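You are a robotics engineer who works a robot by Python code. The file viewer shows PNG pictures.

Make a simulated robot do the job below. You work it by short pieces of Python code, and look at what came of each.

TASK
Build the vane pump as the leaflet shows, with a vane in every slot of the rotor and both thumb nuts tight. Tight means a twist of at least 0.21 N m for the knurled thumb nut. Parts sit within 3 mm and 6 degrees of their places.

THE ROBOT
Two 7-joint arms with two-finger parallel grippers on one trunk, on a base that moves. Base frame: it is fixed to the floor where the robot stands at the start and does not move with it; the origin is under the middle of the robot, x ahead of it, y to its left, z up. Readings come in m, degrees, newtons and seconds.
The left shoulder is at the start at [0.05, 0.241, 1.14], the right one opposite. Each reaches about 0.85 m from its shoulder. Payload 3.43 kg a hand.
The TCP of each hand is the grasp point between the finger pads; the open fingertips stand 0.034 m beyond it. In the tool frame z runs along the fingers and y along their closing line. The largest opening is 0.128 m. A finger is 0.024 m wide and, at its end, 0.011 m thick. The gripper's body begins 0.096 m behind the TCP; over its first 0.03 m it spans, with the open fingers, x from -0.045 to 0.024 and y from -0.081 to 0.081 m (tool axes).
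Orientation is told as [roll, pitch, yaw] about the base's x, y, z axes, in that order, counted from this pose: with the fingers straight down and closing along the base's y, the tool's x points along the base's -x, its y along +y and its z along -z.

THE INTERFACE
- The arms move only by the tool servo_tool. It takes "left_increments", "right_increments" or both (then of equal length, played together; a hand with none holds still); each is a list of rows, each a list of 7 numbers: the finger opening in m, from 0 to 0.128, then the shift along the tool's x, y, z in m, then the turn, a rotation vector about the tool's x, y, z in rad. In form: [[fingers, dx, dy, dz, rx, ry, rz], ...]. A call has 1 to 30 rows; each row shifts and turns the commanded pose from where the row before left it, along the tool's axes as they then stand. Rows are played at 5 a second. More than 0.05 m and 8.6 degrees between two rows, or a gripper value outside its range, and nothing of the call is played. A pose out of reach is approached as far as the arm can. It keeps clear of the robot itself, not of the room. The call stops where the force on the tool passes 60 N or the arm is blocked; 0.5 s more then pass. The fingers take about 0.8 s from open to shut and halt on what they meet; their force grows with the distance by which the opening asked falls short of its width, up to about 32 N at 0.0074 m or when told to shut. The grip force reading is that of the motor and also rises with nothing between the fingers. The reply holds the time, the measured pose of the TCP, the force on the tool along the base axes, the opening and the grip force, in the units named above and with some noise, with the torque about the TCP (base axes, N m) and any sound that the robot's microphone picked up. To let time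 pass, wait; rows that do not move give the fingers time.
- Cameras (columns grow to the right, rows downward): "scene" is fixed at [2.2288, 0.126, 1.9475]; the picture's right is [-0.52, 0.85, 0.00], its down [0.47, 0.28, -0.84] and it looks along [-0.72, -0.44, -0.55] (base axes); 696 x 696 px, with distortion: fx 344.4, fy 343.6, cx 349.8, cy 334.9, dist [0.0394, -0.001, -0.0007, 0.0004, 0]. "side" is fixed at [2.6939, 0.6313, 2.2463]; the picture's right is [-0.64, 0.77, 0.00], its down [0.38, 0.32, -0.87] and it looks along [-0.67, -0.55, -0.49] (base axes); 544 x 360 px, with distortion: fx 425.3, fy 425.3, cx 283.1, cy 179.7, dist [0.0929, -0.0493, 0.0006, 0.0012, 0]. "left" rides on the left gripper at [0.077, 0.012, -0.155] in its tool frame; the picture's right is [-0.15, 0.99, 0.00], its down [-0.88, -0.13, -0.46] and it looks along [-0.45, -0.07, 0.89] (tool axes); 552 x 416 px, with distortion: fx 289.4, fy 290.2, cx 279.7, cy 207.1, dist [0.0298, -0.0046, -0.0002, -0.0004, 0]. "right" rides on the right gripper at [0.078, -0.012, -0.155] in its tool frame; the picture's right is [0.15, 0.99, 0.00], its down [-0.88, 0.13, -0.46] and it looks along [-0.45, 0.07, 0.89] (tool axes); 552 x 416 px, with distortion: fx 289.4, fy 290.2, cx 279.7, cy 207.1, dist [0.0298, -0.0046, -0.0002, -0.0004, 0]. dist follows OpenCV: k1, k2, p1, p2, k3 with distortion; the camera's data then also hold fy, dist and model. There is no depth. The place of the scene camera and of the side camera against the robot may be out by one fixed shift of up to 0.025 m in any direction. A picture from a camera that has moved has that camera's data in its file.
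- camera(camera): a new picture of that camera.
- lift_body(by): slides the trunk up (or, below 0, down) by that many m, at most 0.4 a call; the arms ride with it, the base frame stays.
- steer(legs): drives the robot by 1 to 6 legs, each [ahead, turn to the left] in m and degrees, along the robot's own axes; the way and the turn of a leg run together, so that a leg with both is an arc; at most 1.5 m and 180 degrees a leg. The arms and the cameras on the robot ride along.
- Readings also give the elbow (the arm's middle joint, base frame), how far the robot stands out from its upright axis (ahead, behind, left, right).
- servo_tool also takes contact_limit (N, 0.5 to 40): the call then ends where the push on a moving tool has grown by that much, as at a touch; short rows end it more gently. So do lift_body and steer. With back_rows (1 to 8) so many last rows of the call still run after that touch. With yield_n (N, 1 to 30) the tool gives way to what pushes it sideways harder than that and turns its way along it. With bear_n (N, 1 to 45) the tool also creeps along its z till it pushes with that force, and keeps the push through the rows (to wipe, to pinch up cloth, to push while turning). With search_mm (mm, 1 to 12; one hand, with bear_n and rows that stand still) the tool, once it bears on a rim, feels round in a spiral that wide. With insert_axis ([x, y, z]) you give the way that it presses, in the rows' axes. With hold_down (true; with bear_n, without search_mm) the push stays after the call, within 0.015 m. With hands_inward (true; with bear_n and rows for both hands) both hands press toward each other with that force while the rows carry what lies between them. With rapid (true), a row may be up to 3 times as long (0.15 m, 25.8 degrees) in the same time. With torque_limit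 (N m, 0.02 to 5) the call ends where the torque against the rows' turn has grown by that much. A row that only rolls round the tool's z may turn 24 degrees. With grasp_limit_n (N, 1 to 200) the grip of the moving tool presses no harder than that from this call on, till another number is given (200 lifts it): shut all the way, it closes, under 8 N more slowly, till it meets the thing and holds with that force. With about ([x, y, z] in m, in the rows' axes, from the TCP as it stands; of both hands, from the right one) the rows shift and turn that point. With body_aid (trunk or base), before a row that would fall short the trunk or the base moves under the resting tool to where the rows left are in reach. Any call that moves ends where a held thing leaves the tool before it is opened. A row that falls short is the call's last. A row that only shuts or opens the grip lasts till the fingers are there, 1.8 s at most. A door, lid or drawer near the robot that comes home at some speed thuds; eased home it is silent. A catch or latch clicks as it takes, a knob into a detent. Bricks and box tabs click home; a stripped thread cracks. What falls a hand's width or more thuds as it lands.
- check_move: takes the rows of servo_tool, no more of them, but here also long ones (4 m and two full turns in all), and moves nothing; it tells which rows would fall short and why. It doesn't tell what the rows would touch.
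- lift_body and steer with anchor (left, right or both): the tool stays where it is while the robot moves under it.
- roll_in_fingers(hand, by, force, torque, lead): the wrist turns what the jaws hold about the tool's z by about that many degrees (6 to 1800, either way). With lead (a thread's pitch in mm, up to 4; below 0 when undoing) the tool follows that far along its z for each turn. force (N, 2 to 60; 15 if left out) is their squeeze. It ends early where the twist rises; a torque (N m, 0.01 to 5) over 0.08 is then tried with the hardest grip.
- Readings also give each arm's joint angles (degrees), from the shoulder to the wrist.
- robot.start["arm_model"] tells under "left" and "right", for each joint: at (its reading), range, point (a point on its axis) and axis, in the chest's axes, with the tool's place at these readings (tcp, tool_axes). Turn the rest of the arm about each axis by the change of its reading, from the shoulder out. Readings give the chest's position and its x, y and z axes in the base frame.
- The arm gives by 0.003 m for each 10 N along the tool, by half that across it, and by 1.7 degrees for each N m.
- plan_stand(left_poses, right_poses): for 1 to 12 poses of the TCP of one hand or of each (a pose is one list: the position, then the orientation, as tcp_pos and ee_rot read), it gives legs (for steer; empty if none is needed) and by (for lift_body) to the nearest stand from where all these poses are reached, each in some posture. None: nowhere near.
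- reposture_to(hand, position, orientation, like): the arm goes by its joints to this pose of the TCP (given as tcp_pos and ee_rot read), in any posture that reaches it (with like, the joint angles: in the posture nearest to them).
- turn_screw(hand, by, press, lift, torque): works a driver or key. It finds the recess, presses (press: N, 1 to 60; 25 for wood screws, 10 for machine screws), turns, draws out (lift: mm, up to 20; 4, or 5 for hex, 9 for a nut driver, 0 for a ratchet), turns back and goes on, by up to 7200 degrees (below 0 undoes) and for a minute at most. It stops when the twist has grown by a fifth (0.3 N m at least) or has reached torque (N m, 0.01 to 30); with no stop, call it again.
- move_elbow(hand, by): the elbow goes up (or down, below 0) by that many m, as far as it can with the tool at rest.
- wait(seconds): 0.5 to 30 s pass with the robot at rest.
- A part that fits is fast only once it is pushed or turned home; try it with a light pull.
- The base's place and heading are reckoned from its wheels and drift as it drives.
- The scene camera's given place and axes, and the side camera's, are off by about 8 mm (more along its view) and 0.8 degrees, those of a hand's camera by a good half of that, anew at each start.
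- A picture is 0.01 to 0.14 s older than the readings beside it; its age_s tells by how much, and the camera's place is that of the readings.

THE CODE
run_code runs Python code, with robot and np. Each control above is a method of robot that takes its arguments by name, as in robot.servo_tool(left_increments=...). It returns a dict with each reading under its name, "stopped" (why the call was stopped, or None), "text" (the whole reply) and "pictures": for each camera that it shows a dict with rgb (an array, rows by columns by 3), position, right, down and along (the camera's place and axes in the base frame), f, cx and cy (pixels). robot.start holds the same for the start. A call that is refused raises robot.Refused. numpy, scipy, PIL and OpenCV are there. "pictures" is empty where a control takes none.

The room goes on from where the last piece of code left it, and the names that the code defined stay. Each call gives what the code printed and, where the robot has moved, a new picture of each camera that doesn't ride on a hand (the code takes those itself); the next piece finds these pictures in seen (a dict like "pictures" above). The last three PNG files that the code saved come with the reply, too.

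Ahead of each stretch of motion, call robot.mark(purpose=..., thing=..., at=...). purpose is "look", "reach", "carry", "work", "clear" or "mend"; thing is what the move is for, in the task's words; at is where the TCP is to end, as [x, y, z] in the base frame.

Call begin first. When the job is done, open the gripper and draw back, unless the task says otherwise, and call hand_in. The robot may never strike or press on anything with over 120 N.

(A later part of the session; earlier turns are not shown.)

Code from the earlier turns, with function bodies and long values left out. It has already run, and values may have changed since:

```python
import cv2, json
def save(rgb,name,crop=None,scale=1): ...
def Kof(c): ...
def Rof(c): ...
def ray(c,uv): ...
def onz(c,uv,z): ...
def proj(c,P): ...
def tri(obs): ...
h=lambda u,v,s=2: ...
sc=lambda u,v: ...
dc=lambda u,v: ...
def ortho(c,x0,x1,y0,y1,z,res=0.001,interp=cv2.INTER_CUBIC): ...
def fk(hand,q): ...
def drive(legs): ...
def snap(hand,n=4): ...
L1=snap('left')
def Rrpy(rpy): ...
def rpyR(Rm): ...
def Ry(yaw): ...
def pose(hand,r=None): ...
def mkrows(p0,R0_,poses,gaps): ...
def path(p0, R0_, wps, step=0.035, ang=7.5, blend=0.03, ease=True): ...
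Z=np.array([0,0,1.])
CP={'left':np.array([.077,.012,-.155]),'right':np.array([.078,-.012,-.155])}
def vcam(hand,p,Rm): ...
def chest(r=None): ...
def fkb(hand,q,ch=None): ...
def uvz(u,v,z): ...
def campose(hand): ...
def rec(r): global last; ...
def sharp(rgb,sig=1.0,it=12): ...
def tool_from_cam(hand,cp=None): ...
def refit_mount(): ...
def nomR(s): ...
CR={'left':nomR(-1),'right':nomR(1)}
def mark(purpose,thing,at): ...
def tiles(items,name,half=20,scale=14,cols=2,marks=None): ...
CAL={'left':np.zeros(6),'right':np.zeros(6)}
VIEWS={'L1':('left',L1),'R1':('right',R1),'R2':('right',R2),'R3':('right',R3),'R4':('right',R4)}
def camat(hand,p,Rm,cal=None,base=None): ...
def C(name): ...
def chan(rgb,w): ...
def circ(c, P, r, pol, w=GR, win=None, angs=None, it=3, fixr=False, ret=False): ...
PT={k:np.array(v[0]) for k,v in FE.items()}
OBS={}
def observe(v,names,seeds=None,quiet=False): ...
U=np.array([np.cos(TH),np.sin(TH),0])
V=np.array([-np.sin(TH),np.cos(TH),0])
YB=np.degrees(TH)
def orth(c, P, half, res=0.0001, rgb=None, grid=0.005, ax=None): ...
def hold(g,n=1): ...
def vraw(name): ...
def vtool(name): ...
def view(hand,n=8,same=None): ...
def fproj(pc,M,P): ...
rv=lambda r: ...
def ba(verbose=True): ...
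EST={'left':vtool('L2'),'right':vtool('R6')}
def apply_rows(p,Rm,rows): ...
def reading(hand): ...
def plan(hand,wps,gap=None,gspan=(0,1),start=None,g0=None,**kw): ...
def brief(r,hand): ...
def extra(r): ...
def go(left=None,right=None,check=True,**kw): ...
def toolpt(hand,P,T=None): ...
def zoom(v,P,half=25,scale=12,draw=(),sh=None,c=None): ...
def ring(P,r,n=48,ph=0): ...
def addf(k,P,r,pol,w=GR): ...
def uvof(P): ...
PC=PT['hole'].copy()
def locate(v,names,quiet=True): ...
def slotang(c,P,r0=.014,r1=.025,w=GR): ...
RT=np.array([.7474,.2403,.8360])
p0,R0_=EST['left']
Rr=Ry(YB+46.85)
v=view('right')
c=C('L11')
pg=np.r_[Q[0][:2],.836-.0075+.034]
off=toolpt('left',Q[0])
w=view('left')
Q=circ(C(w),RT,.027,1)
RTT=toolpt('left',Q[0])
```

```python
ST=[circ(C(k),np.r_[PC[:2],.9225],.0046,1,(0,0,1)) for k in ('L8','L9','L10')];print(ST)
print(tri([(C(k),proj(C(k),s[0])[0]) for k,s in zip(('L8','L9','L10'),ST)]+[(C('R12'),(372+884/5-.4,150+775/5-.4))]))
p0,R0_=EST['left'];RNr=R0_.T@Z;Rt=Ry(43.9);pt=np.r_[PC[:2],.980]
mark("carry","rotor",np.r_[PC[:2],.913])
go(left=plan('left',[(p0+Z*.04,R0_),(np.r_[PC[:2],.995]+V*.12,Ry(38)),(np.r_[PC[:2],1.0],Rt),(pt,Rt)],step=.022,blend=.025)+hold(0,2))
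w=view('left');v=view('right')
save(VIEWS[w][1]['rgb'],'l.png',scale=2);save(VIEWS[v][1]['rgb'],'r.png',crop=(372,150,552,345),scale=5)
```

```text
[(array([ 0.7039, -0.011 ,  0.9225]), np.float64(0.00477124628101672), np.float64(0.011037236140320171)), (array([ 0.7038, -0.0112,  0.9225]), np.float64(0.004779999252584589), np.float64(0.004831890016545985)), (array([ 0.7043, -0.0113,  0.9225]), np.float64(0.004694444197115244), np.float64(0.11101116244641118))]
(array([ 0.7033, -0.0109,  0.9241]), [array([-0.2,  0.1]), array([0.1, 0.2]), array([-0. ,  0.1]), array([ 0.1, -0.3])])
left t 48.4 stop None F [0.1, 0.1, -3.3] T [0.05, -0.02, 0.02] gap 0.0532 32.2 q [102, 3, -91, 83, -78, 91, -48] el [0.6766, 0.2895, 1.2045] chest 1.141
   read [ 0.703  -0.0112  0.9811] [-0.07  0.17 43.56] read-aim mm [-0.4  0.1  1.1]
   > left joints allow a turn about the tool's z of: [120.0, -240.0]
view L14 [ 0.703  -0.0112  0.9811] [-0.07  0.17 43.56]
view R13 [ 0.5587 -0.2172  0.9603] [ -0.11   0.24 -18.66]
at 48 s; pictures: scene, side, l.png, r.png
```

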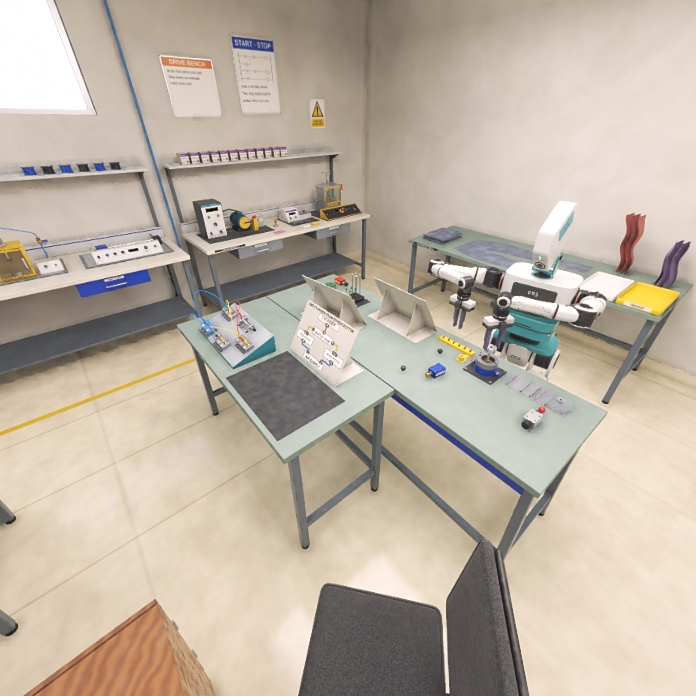

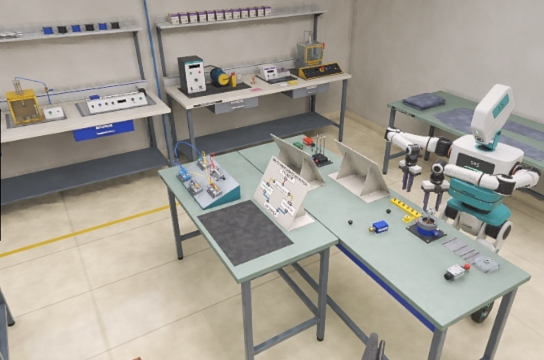

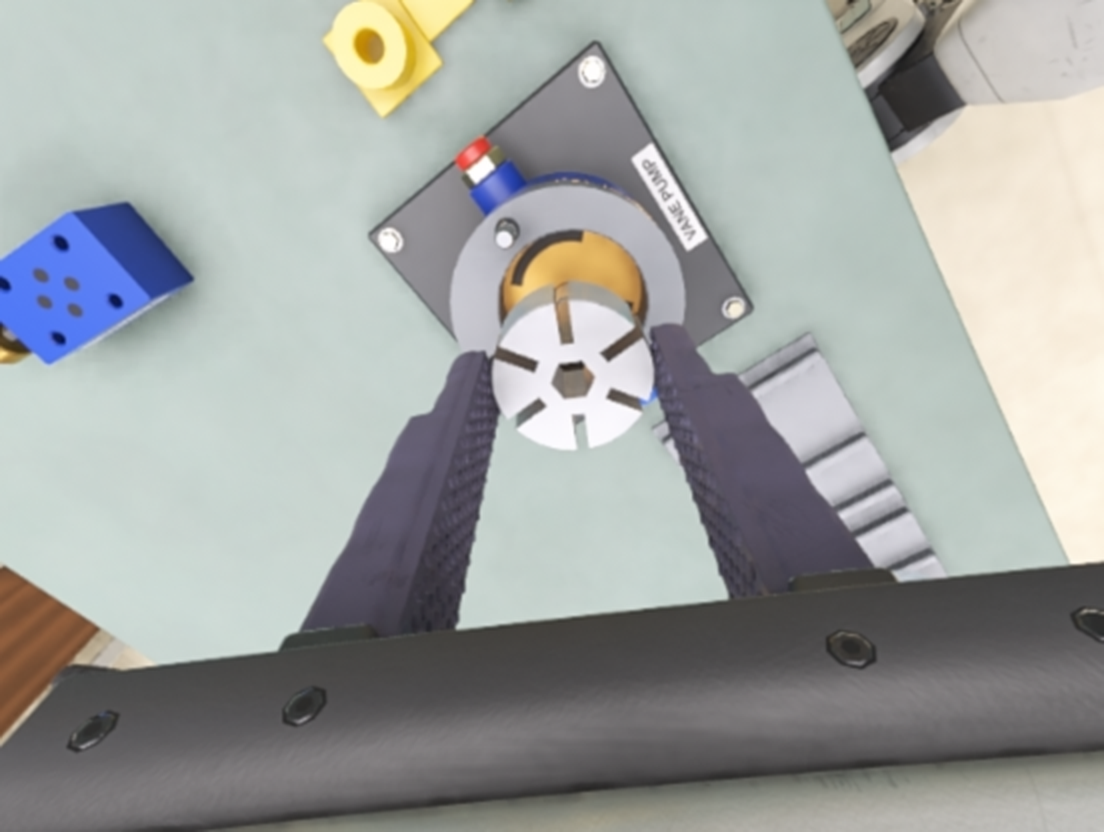

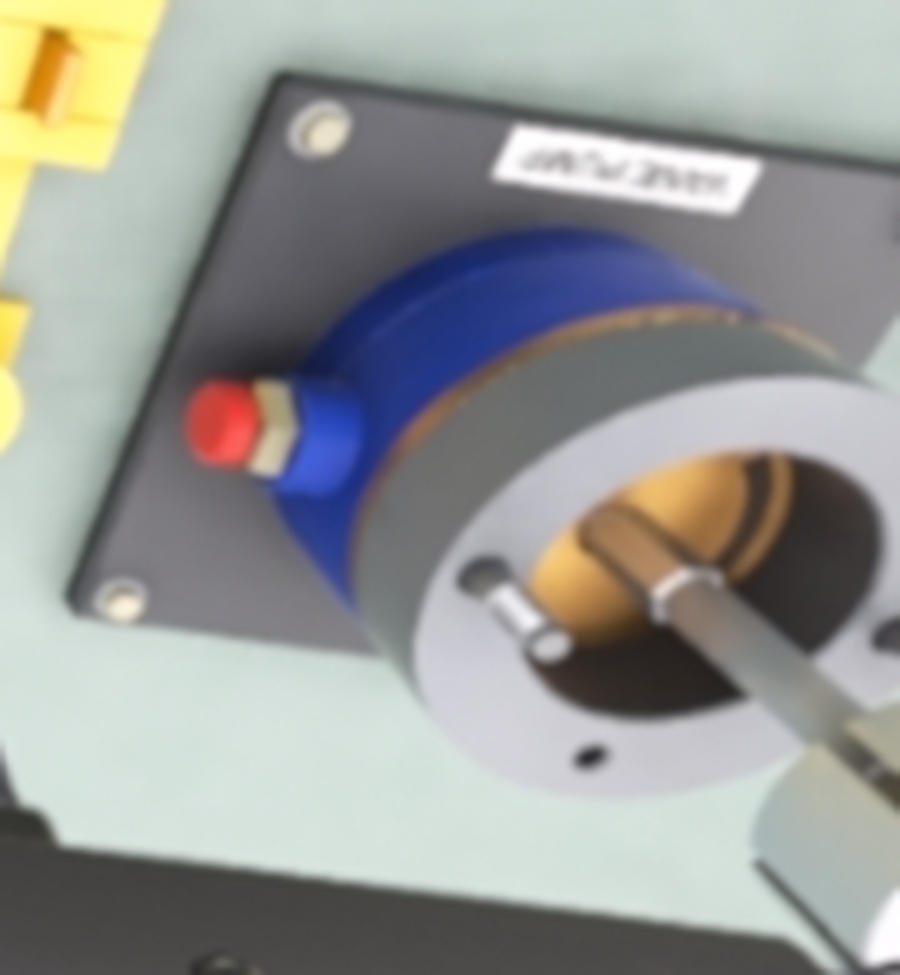

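```python
locate('L14',['s1','s2','s4','holder','studR','t1','t2','t3']);ba(['L14']);EST['left']=vtool('L14');PC=PT['hole'].copy()
def rotor_state(v):
    p,Rm=vtool(v);P=p+Rm@RTT;Q=circ(C(v),P,.0064,-1,(0,0,1))[0]
    print('  slip',((Q-P)*1e3).round(2),'bottom',uvof(P-Rm@RNr*.0232-PC),'n',uvof(Rm@RNr),'slots',slotang(C(v),P,w=(0,0,1))[0])
    return P-Rm@RNr*.0232-PC
e=rotor_state('L14')
```

```text
located L14 [ 0.7031 -0.0107  0.981 ] [-0.04  0.15 43.58] vs est mm [-0.4  0.7  1. ] rms 0.09
L [-0.7 -4.7  6.4 -0.4 -0.1  2.5] [0.3 0.3 0.7 1.1 1.1 1. ]
R [ 1.4 -0.8  1.8  3.4  4.7 -4.4] [0.4 0.3 0.8 1.1 1.3 1. ] [0.0116 0.0011 0.0339] cost 51.4
L14 [ 0.1  0.6 -0.1  0.5  0.1  0.5] rms 0.06 
{'dowel': [0.7421, -0.0244, 0.866], 'holder': [0.6691, -0.1424, 0.8255], 'hole': [0.7035, -0.0112, 0.854], 'nut1': [0.6681, -0.2607, 0.8217], 'rh': [0.731, 0.1919, 0.8358], 'rh2': [0.7583, 0.1392, 0.8358], 'rh3': [0.6771, 0.167, 0.8358], 'rotor': [0.7477, 0.2407, 0.8363], 's1': [0.6192, -0.0564, 0.8112], 's2': [0.6647, 0.0762, 0.8113], 's3': [0.7878, 0.034, 0.8112], 's4': [0.7423, -0.0987, 0.8112], 'shaft': [0.6693, -0.1422, 0.9034], 'studL': [0.7174, 0.0298, 0.8992], 'studR': [0.6893, -0.0518, 0.8996], 't1': [0.8396, -0.1935, 0.8399], 't2': [0.8256, -0.2222, 0.84], 't3': [0.876, -0.2111, 0.8399], 't4': [0.8622, -0.2399, 0.84]}
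  slip [0.07 0.09 0.  ] bottom [-0.0004  0.0004  0.0772] n [-0.0003  0.0055  1.    ] slots 2.356953844102391
at 48 s; pictures: none, as the robot has not moved
```

```python
p0,R0_=EST['left'];d=U*.0001-V*.0004;Rt=rv(U*.003)@R0_
go(left=plan('left',[(p0+d-Z*.004,Rt),(p0+d-Z*.052,Rt)],step=.0045,blend=.001,ease=False),contact_limit=4)
w=view('left');locate(w,['s1','s2','s4','holder','studR','t1']);e=rotor_state(w);v=view('right')
save(VIEWS[w][1]['rgb'],'l.png',scale=2);save(VIEWS[v][1]['rgb'],'r.png',crop=(372,150,552,345),scale=5)
```

```text
left t 51.2 stop None F [-0.2, 0.0, -3.1] T [0.01, 0.01, 0.01] gap 0.0532 32.0 q [98, 3, -95, 84, -81, 86, -47] el [0.6825, 0.2887, 1.1829] chest 1.1403
   read [ 0.7044 -0.0112  0.929 ] [-0.06  0.12 43.55] read-aim mm [ 1.3 -0.2  0. ]
   > left joints allow a turn about the tool's z of: [120.0, -240.0]
view L15 [ 0.7044 -0.0112  0.929 ] [-0.06  0.12 43.55]
  located L15 [ 0.7036 -0.0109  0.9287] [-0.06  0.13 43.54] vs est mm [ 0.5  0.2 -0.3] rms 0.07
  slip [0.06 0.14 0.  ] bottom [0.0001 0.0003 0.0249] n [-0.0007  0.0053  1.    ] slots 2.3205255627738883
view R14 [ 0.5588 -0.2172  0.9603] [ -0.11   0.24 -18.66]
at 51 s; pictures: scene, side, l.png, r.png
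```

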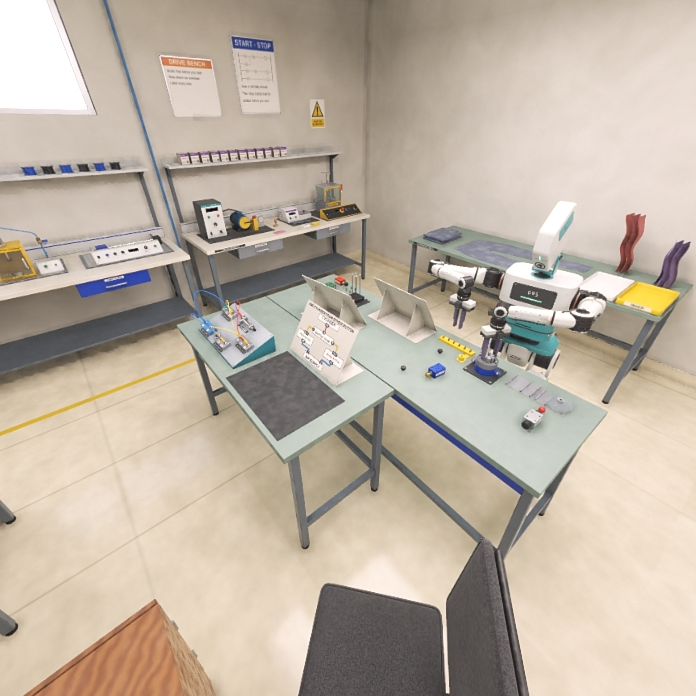

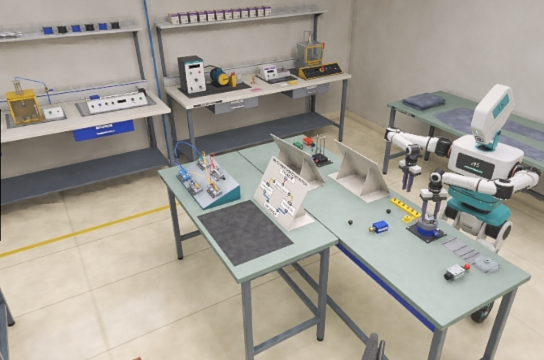

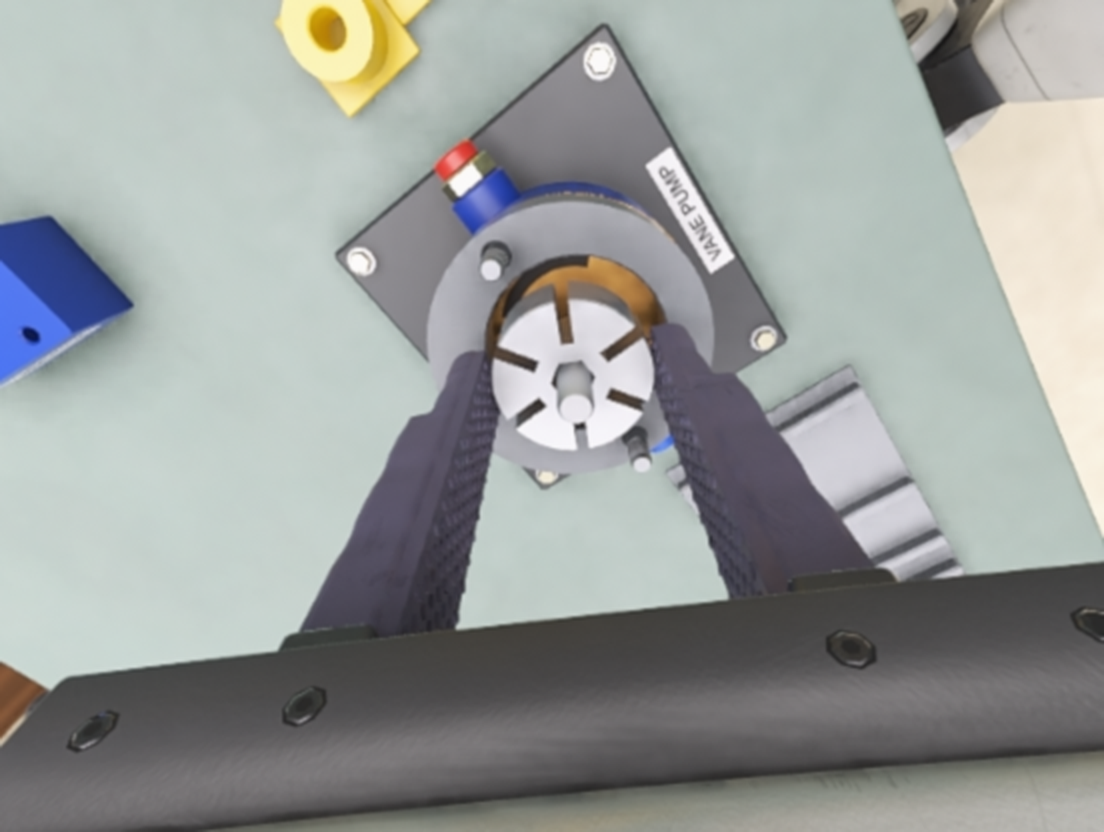

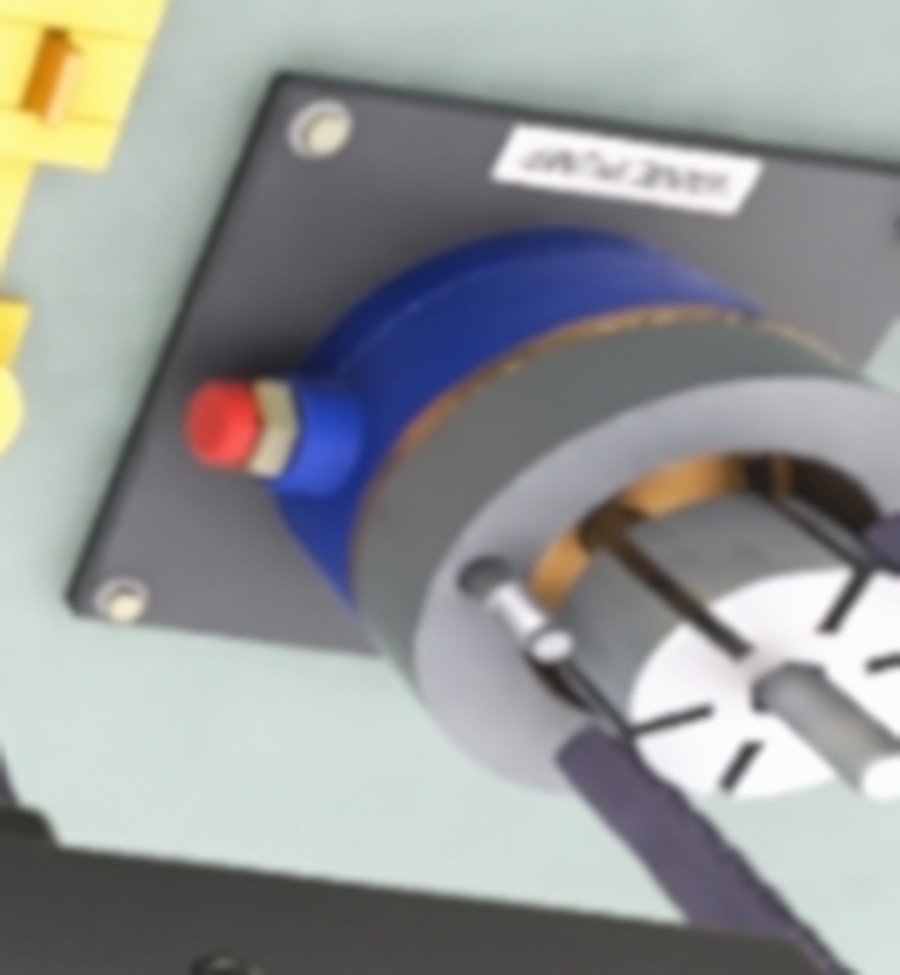

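```python
p0,R0_=EST['left'];d=-U*.0001-V*.0002
r=go(left=plan('left',[(p0+d-Z*.002,R0_),(p0+d-Z*.010,R0_)],step=.0025,blend=.001,ease=False),contact_limit=4)
if not r['stopped']:
    p0,R0_=EST['left'];Rt=rv(Z*np.radians(27.7))@R0_
    r=go(left=plan('left',[(p0-Z*.0052,Rt)],ang=5),contact_limit=10)
w=view('left');locate(w,['s1','s4','studR']);e=rotor_state(w);v=view('right')
save(VIEWS[w][1]['rgb'],'l.png',scale=2);save(VIEWS[v][1]['rgb'],'r.png',crop=(372,150,552,345),scale=5)
```

```text
left t 52.5 stop None F [-0.7, 0.7, -3.5] T [0.0, 0.01, -0.03] gap 0.0532 32.0 q [97, 3, -96, 84, -82, 85, -47] el [0.6786, 0.2861, 1.1768] chest 1.1403
   read [ 0.7034 -0.0107  0.9194] [-0.07  0.16 43.54] read-aim mm [-0.   0.4  0.7]
   > left joints allow a turn about the tool's z of: [120.0, -220.0]
left t 54.4 stop None F [0.1, -0.1, -2.9] T [0.01, 0.01, 0.02] gap 0.0532 31.3 q [98, 3, -97, 84, -82, 84, -19] el [0.6782, 0.2877, 1.1802] chest 1.1403
   read [ 0.7043 -0.0102  0.9144] [ 0.14  0.05 71.5 ] read-aim mm [0.8 0.8 0.9]
   > left joints allow a turn about the tool's z of: [150.0, -210.0]
view L16 [ 0.7043 -0.0102  0.9144] [ 0.14  0.05 71.5 ]
  located L16 [ 0.7035 -0.0109  0.914 ] [ 0.15  0.17 71.49] vs est mm [0.  0.1 0.5] rms 0.13
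  slip [0.14 0.36 0.  ] bottom [-0.0002  0.0003  0.0102] n [0.0004 0.0051 1.    ] slots -29.713099981675857
view R15 [ 0.5588 -0.2172  0.9603] [ -0.11   0.24 -18.66]
at 54 s; pictures: scene, side, l.png, r.png
```

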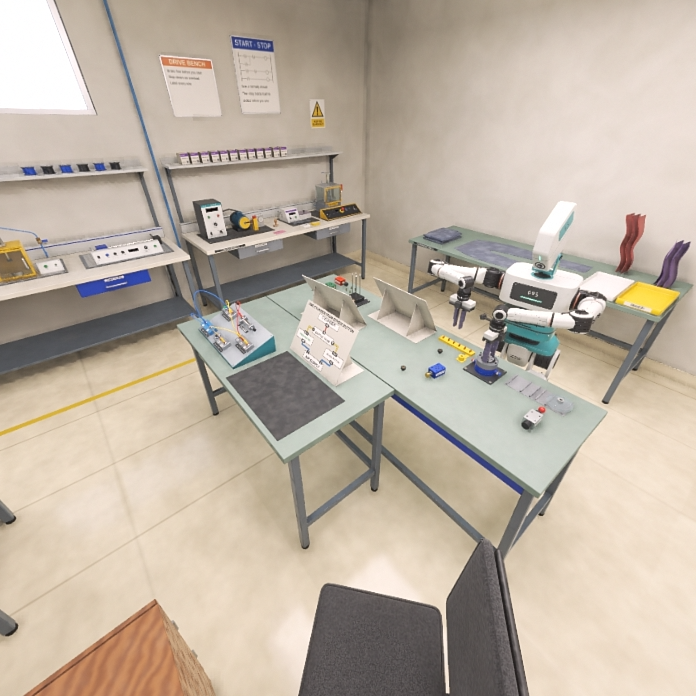

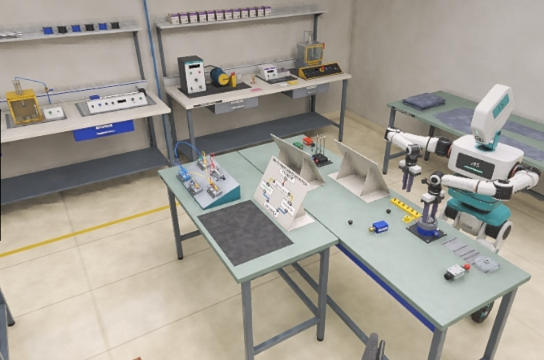

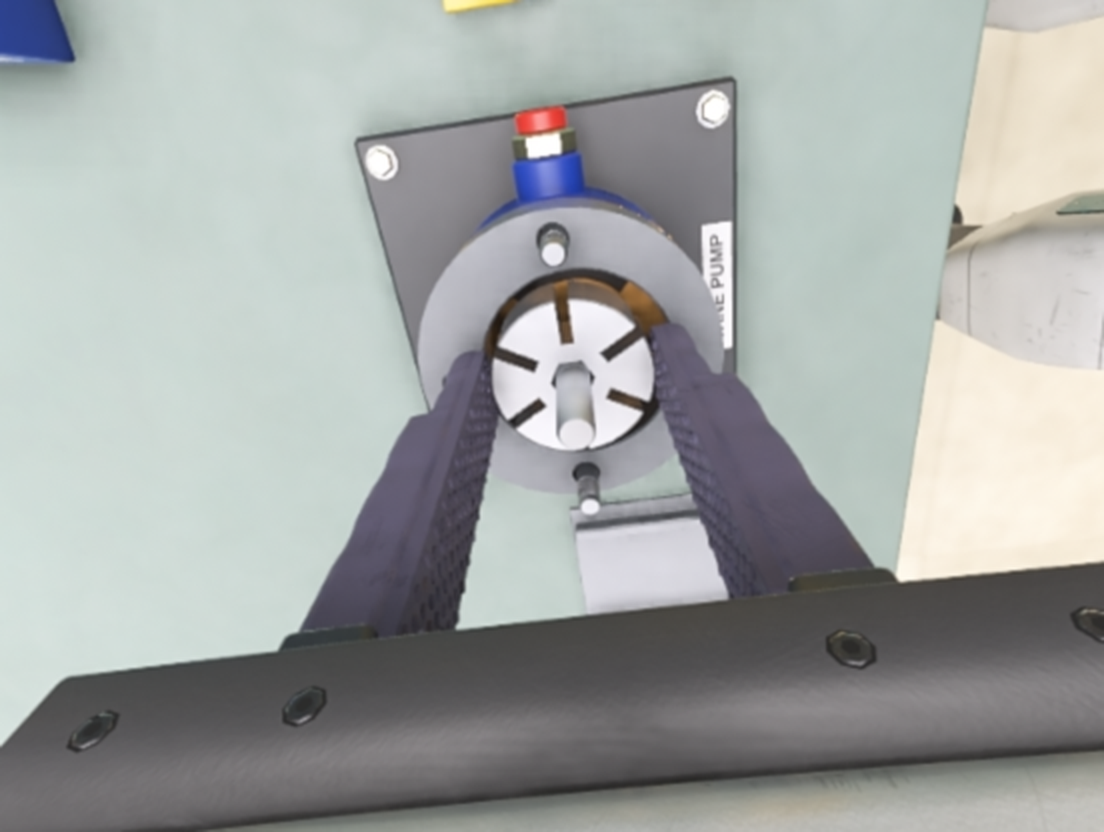

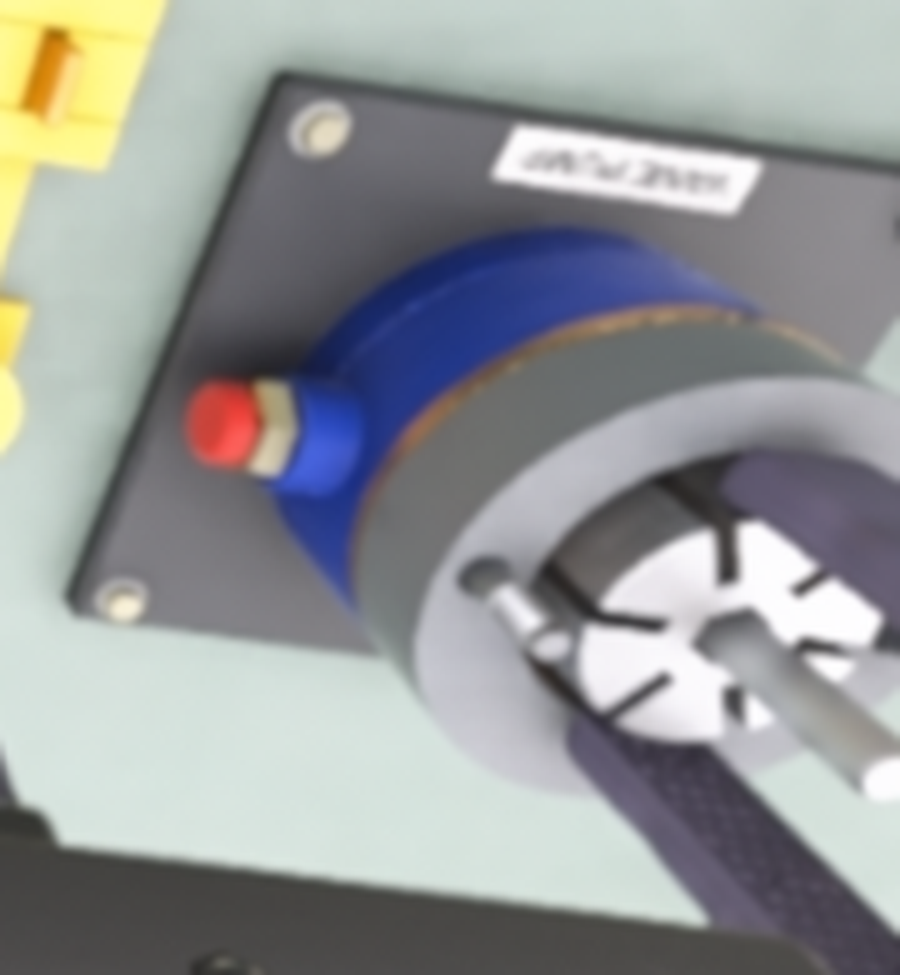

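```python
go(left=[[0,0,0,.0012,0,0,0]]+hold(.064,3))
w=view('left');locate(w,['s1','s4','studR']);v=view('right');locate(v,['s1','s4','holder'])
save(VIEWS[w][1]['rgb'],'l.png',crop=(190,80,390,280),scale=5);save(VIEWS[v][1]['rgb'],'r.png',crop=(372,150,552,345),scale=5)
for z in (.875,.877,.879): print(z,circ(C(w),np.r_[PC[:2],z],.027,1,(0,0,1),win=.002),circ(C(v),np.r_[PC[:2],z],.027,1,(0,0,1),win=.003))
print(slotang(C(w),np.r_[PC[:2],.877]))
```

```text
left t 55.6 stop None F [-0.2, -0.2, 0.0] T [0.0, -0.02, -0.01] gap 0.0643 0.0 q [98, 3, -97, 84, -82, 84, -19] el [0.6796, 0.2876, 1.1775] chest 1.1403
   read [ 0.7043 -0.0108  0.9136] [ 0.08  0.04 71.43] read-aim mm [0.8 0.1 0.8]
   > left joints allow a turn about the tool's z of: [150.0, -210.0]
view L17 [ 0.7043 -0.0108  0.9136] [ 0.08  0.04 71.43]
  located L17 [ 0.7034 -0.0109  0.9131] [ 0.08  0.16 71.42] vs est mm [-0.   0.   0.3] rms 0.14
view R16 [ 0.5586 -0.2171  0.9603] [ -0.11   0.24 -18.67]
  located R16 [ 0.5583 -0.2174  0.96  ] [ -0.13   0.24 -18.68] vs est mm [ 0.   0.2 -0.2] rms 0.07
0.875 (array([ 0.7039, -0.0097,  0.875 ]), np.float64(0.027266881123555537), np.float64(0.07424090737713496)) (array([ 0.706 , -0.0087,  0.875 ]), np.float64(0.02790187607082266), np.float64(0.3536746134258015))
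0.877 (array([ 0.7036, -0.0105,  0.877 ]), np.float64(0.026976836401891656), np.float64(0.07036197937178475)) (array([ 0.7041, -0.0103,  0.877 ]), np.float64(0.027685026369556286), np.float64(0.4101046675197735))
0.879 (array([ 0.7032, -0.0112,  0.879 ]), np.float64(0.026681434021570343), np.float64(0.07221684613168376)) (array([ 0.7022, -0.012 ,  0.879 ]), np.float64(0.027459145985854475), np.float64(0.3935524689092501))
(np.float64(29.647975038686713), array([31.9, 41.4, 28.3, 27.3, 29. , 31.4]))
at 56 s; pictures: scene, side, l.png, r.png
```

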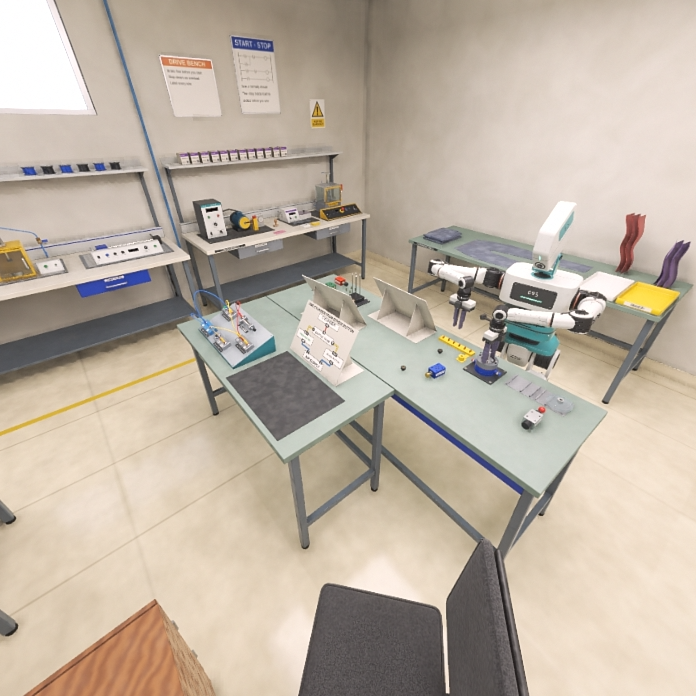

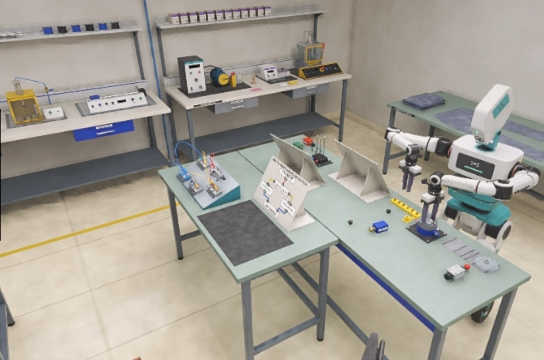

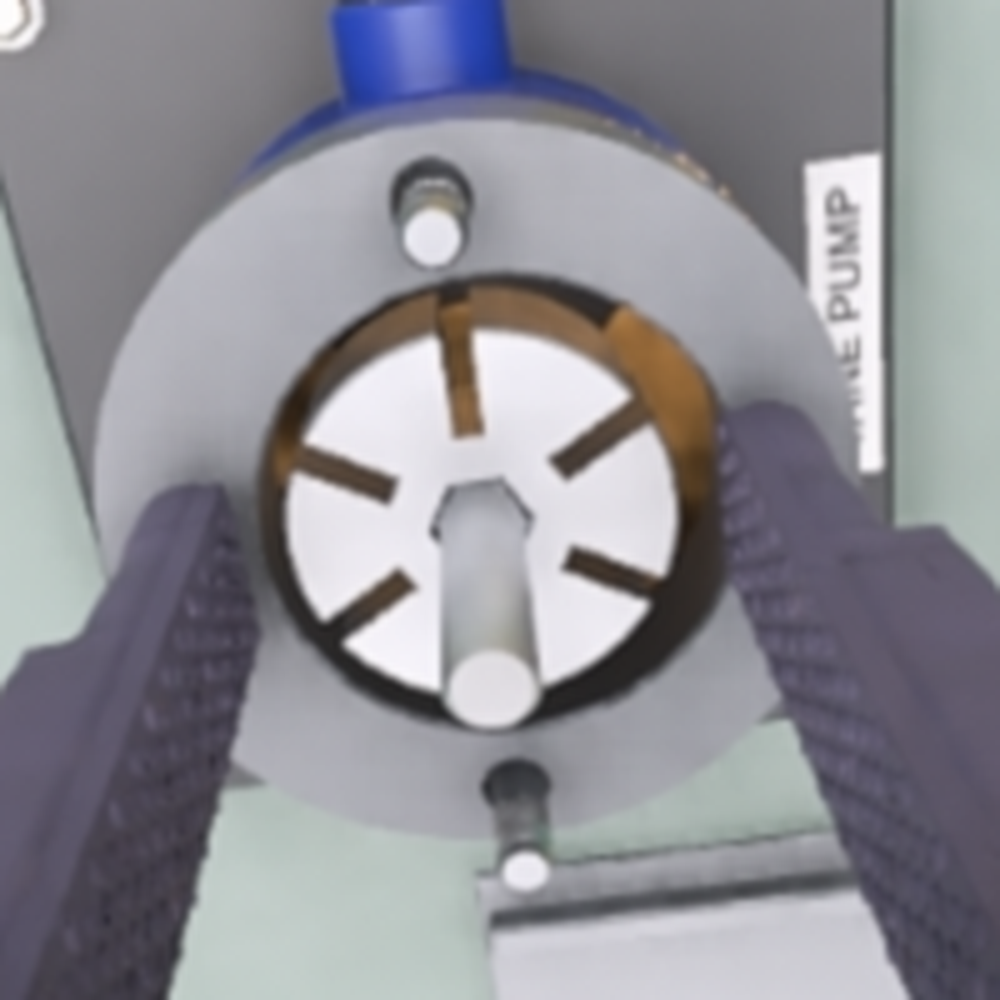

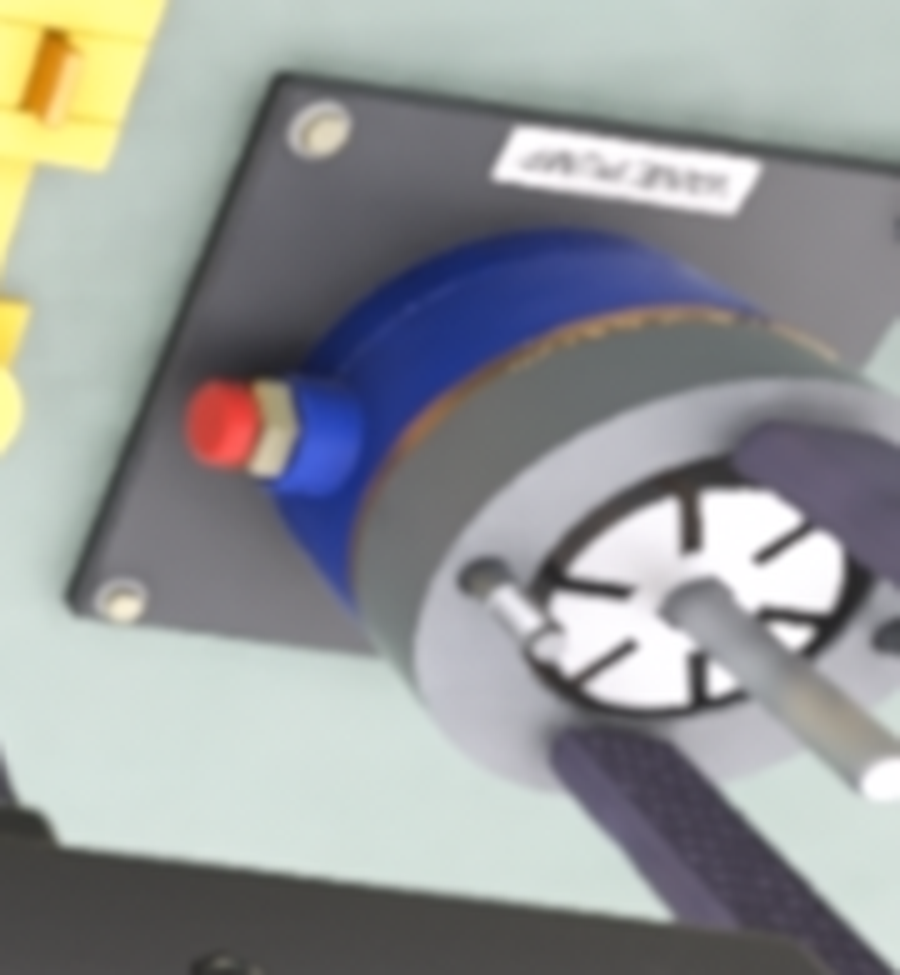

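```python
ct=camat('left',np.zeros(3),np.eye(3),base=L1)
X_,Y_=np.array([1.,0,0]),np.array([0,1.,0])
a=orth(ct,[0,-.065,-.005],.045,.00015,ax=(-Z,X_));b=orth(ct,[0,.065,-.005],.045,.00015,ax=(-Z,X_))
save(np.hstack([a,b]),'a.png')
vv=lambda i:-.0978+.036*i
ims=[orth(C('L10'),uvz(.5985,vv(i)+.0015,.82),.015,.00005,ax=(Z,U)) for i in (4,5)]
ims+=[orth(C('R9'),uvz(.5985,vv(5)-.0015,.82),.015,.00005,ax=(Z,U)),orth(C('R5'),uvz(.5985,vv(0)+.0015,.82),.015,.00005,ax=(Z,U))]
save(np.vstack([np.hstack(ims[:2]),np.hstack(ims[2:])]),'b.png')
ims=[orth(C(k),uvz(.5985,vv(i),.826),.0125,.0001) for k in ('R5','R9','L8','L10') for i in range(6)]
save(np.vstack([np.hstack(ims[i:i+6]) for i in range(0,24,6)]),'c.png')
```

```text
at 56 s; pictures: a.png, b.png, c.png
```

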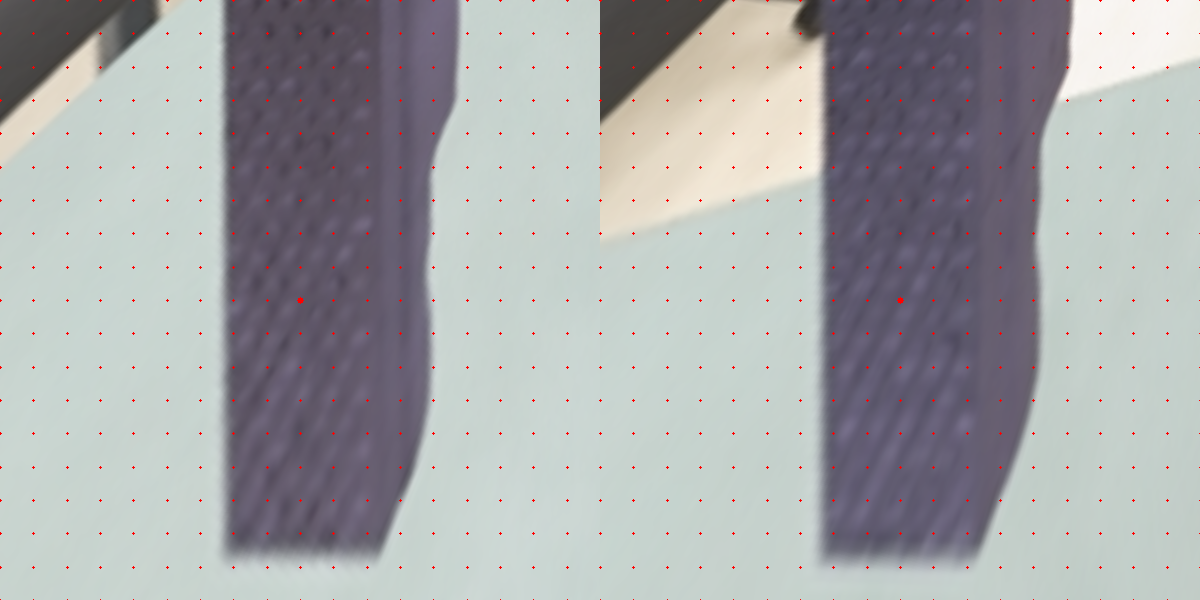

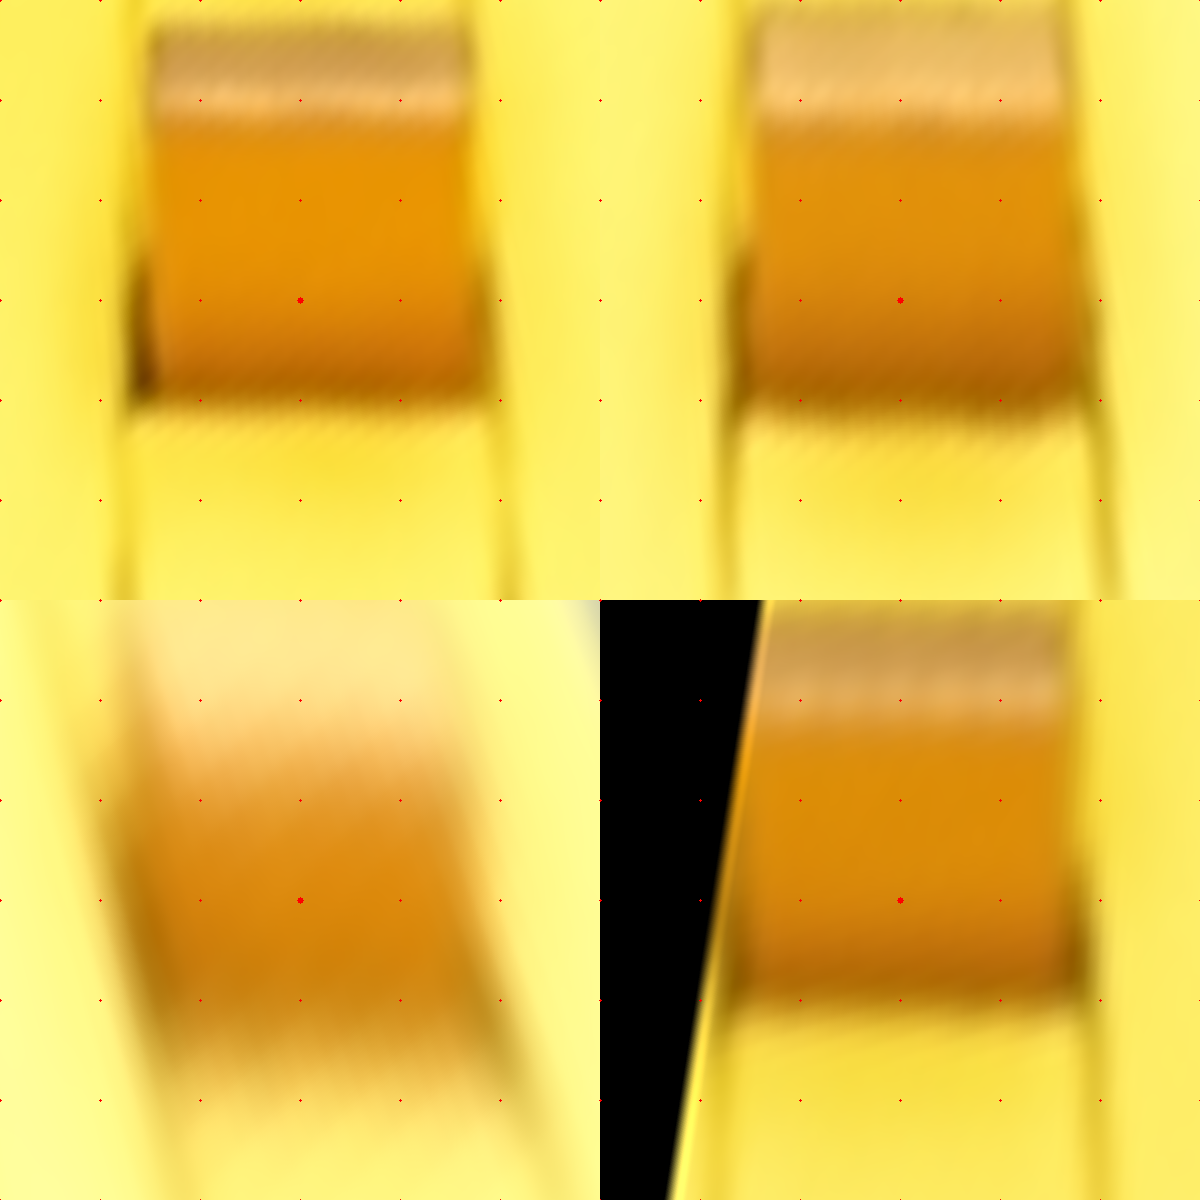

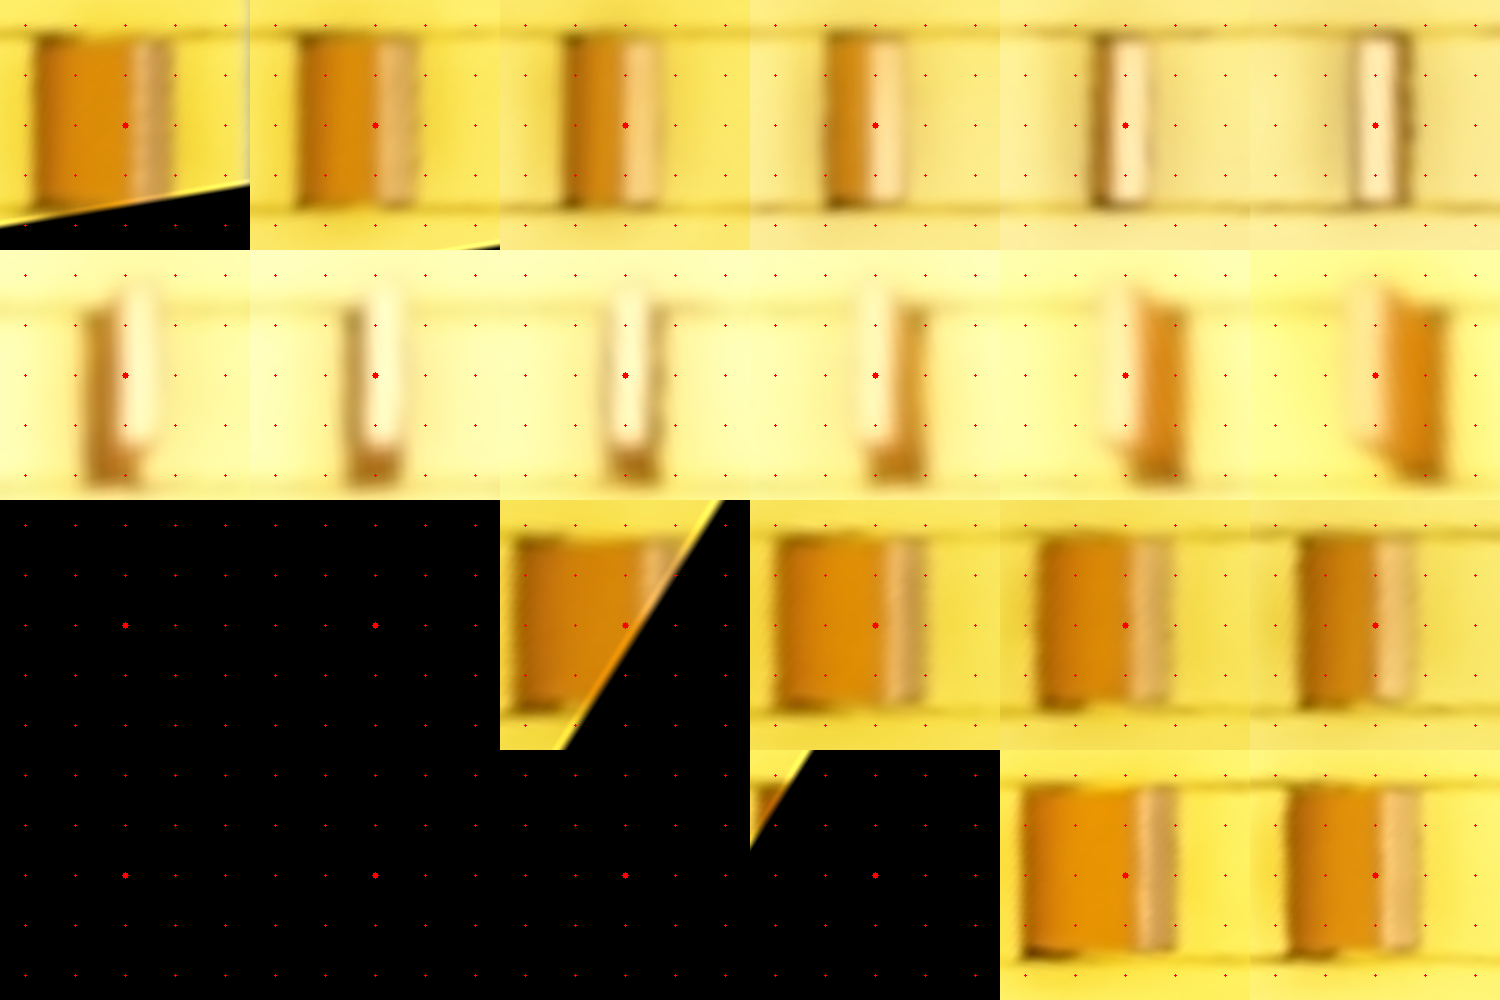

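```python
ROT=np.array([.7035,-.0108,.8777]);print(uvof(ROT))
maskL=np.ones((832,1104),np.uint8)
cv2.fillPoly(maskL,[np.array([(0,690),(230,640),(375,420),(432,352),(458,355),(472,410),(410,640),(790,595),(683,375),(683,320),(715,316),(780,365),(960,560),(1104,540),(1104,832),(0,832)])],0)
def handpts(p,Rm,gap=.07):
    q=[(0,s*(gap/2+.01),z,.016) for s in(-1,1) for z in(.025,0,-.03,-.06)]+[(-.01,y,-.115,.04) for y in(-.055,0,.055)]+[(.075,0,-.165,.04),(0,0,-.17,.05),(0,0,-.235,.055)]
    q=np.array(q);return p+q[:,:3]@Rm.T,q[:,3]
SL={30:30,210:30,150:-30,330:-30,90:-90,270:-90}
az=lambda a:U*np.cos(np.radians(a))+V*np.sin(np.radians(a))
env=[handpts(np.r_[(ROT+az(a)*.022)[:2],z],Ry(YB+y),.02) for a,y in SL.items() for z in(.912,.95,.985)]
EP=np.vstack([e[0] for e in env]);ER=np.concatenate([e[1] for e in env])
tg=np.vstack([ring(ROT,.036,8),ring(ROT+Z*.025,.03,8)]);outs=[]
for yw in (-45,-30,-15,0,180,195,210,225,240):
 for tilt in (0,10,20,30,40):
  Rm=rv(-U*np.radians(tilt))@Ry(YB+yw)
  for u in np.arange(.56,.78,.02):
   for v_ in np.arange(.32,.52,.02):
    for z in (.89,.91,.94):
     p=uvz(u,v_,z);hp,hr=handpts(p,Rm)
     cl=(np.linalg.norm(hp[:,None]-EP[None],axis=2)-hr[:,None]-ER[None]).min()
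     if cl<.05: continue
     k=CAL['left'];pc=p+Rm@(CP['left']+k[:3]);M=Rm@CR['left']
     if ((tg-pc)@M[:,2]).min()<.1: continue
     uv=fproj(pc,M,tg)*2
     if uv.min()<20 or uv[:,0].max()>1084 or uv[:,1].max()>800 or not maskL[uv[:,1].astype(int),uv[:,0].astype(int)].all(): continue
     d=uvof(pc-ROT);a_=np.degrees(np.arctan2(d[1],d[0]))
     if not 65<a_<108: continue
     outs.append((round(np.linalg.norm(d),3),yw,tilt,round(u,2),round(v_,2),z,round(a_),round(np.degrees(np.arcsin(d[2]/np.linalg.norm(d)))),uv.mean(0).round().tolist()))
seenk=set()
for o in sorted(outs):
    if o[1:3] not in seenk: seenk.add(o[1:3]);print(*o)
```

```text
[0.6692 0.2173 0.8777]
0.281 -15 40 0.76 0.36 0.89 86 23 [227.0, 224.0]
0.286 180 40 0.62 0.38 0.89 84 27 [866.0, 128.0]
0.286 210 40 0.56 0.36 0.89 99 22 [956.0, 142.0]
0.291 0 40 0.74 0.38 0.89 91 25 [241.0, 189.0]
0.293 195 40 0.6 0.38 0.89 89 24 [901.0, 162.0]
0.295 240 40 0.72 0.34 0.89 70 17 [611.0, 529.0]
0.296 225 40 0.56 0.36 0.89 100 19 [955.0, 251.0]
0.297 0 30 0.74 0.4 0.89 91 28 [141.0, 205.0]
0.308 -15 30 0.74 0.4 0.89 90 24 [163.0, 317.0]
0.309 -30 40 0.76 0.38 0.89 84 18 [231.0, 326.0]
0.314 180 30 0.66 0.42 0.89 76 27 [990.0, 216.0]
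0.318 240 30 0.56 0.38 0.89 103 20 [971.0, 410.0]
0.319 -45 40 0.76 0.38 0.89 82 16 [268.0, 404.0]
0.32 -30 30 0.76 0.4 0.89 85 22 [168.0, 380.0]
0.321 195 30 0.64 0.42 0.89 81 25 [985.0, 279.0]
0.323 225 30 0.58 0.4 0.89 96 21 [986.0, 358.0]
0.328 0 20 0.76 0.42 0.94 87 37 [121.0, 151.0]
0.33 -45 30 0.76 0.4 0.89 82 20 [226.0, 466.0]
0.33 210 30 0.62 0.42 0.89 86 22 [974.0, 341.0]
0.339 -45 20 0.76 0.42 0.89 82 23 [175.0, 539.0]
0.344 -30 20 0.72 0.44 0.89 92 23 [158.0, 516.0]
0.353 240 20 0.56 0.42 0.91 102 25 [996.0, 467.0]
0.355 -15 20 0.68 0.46 0.89 101 24 [121.0, 492.0]
0.355 225 20 0.6 0.44 0.91 92 26 [1001.0, 438.0]
0.366 210 20 0.66 0.46 0.91 79 26 [995.0, 445.0]
0.37 195 20 0.66 0.46 0.94 78 32 [998.0, 313.0]
0.374 -15 10 0.64 0.48 0.91 108 28 [110.0, 596.0]
0.374 180 20 0.72 0.46 0.94 66 33 [1004.0, 322.0]
0.385 -45 10 0.76 0.46 0.94 83 31 [173.0, 560.0]
0.389 -30 10 0.72 0.48 0.94 92 31 [133.0, 534.0]
at 56 s; pictures: none, as the robot has not moved
```

```python
VP=[uvz(.5989,vv(i)-.0003,.829) for i in range(6)]
p0,R0_=EST['left'];Ro=rv(-U*np.radians(40))@Ry(YB+180);po=uvz(.62,.395,.89)
ll=plan('left',[(p0+Z*.07,Ry(YB+95)),(uvz(.65,.31,.975),rv(-U*np.radians(15))@Ry(YB+135)),(po,Ro)],step=.028,blend=.02)
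rr=hold(.016,4)+plan('right',[(VP[2]+Z*.046,Ry(YB))],gap=.016,step=.015)
mark("reach","vane",VP[2]+Z*.0268)
go(left=ll,right=rr)
w=view('left');v=view('right');save(VIEWS[w][1]['rgb'],'l.png',scale=2);save(VIEWS[v][1]['rgb'],'r.png',scale=2)
```

```text
left t 59.4 stop None F [-0.1, -0.8, -0.3] T [-0.01, -0.02, 0.02] gap 0.0643 0.1 q [82, 58, -92, 108, -62, 59, 28] el [0.5916, 0.5606, 1.1136] chest 1.1403
   read [0.7152 0.1737 0.8898] [ 40.01  -0.04 161.35] read-aim mm [ 0.8  0.4 -0.2]
right t 59.4 stop None F [0.0, -0.6, -0.7] T [0.01, 0.0, 0.01] gap 0.0159 0.1 q [87, 74, -94, 135, -95, 86, -109] el [0.3626, -0.4438, 1.1326] chest 1.1403
   read [ 0.5581 -0.2181  0.875 ] [ -0.08   0.3  -18.61] read-aim mm [-0.2  0.3 -0. ]
   > left joints allow a turn about the tool's z of: [200.0, -170.0]
   > right joints allow a turn about the tool's z of: [280.0, -60.0]
view L18 [0.7152 0.1737 0.8898] [ 40.01  -0.04 161.35]
view R17 [ 0.5581 -0.2181  0.875 ] [ -0.08   0.3  -18.61]
at 59 s; pictures: scene, side, l.png, r.png
```

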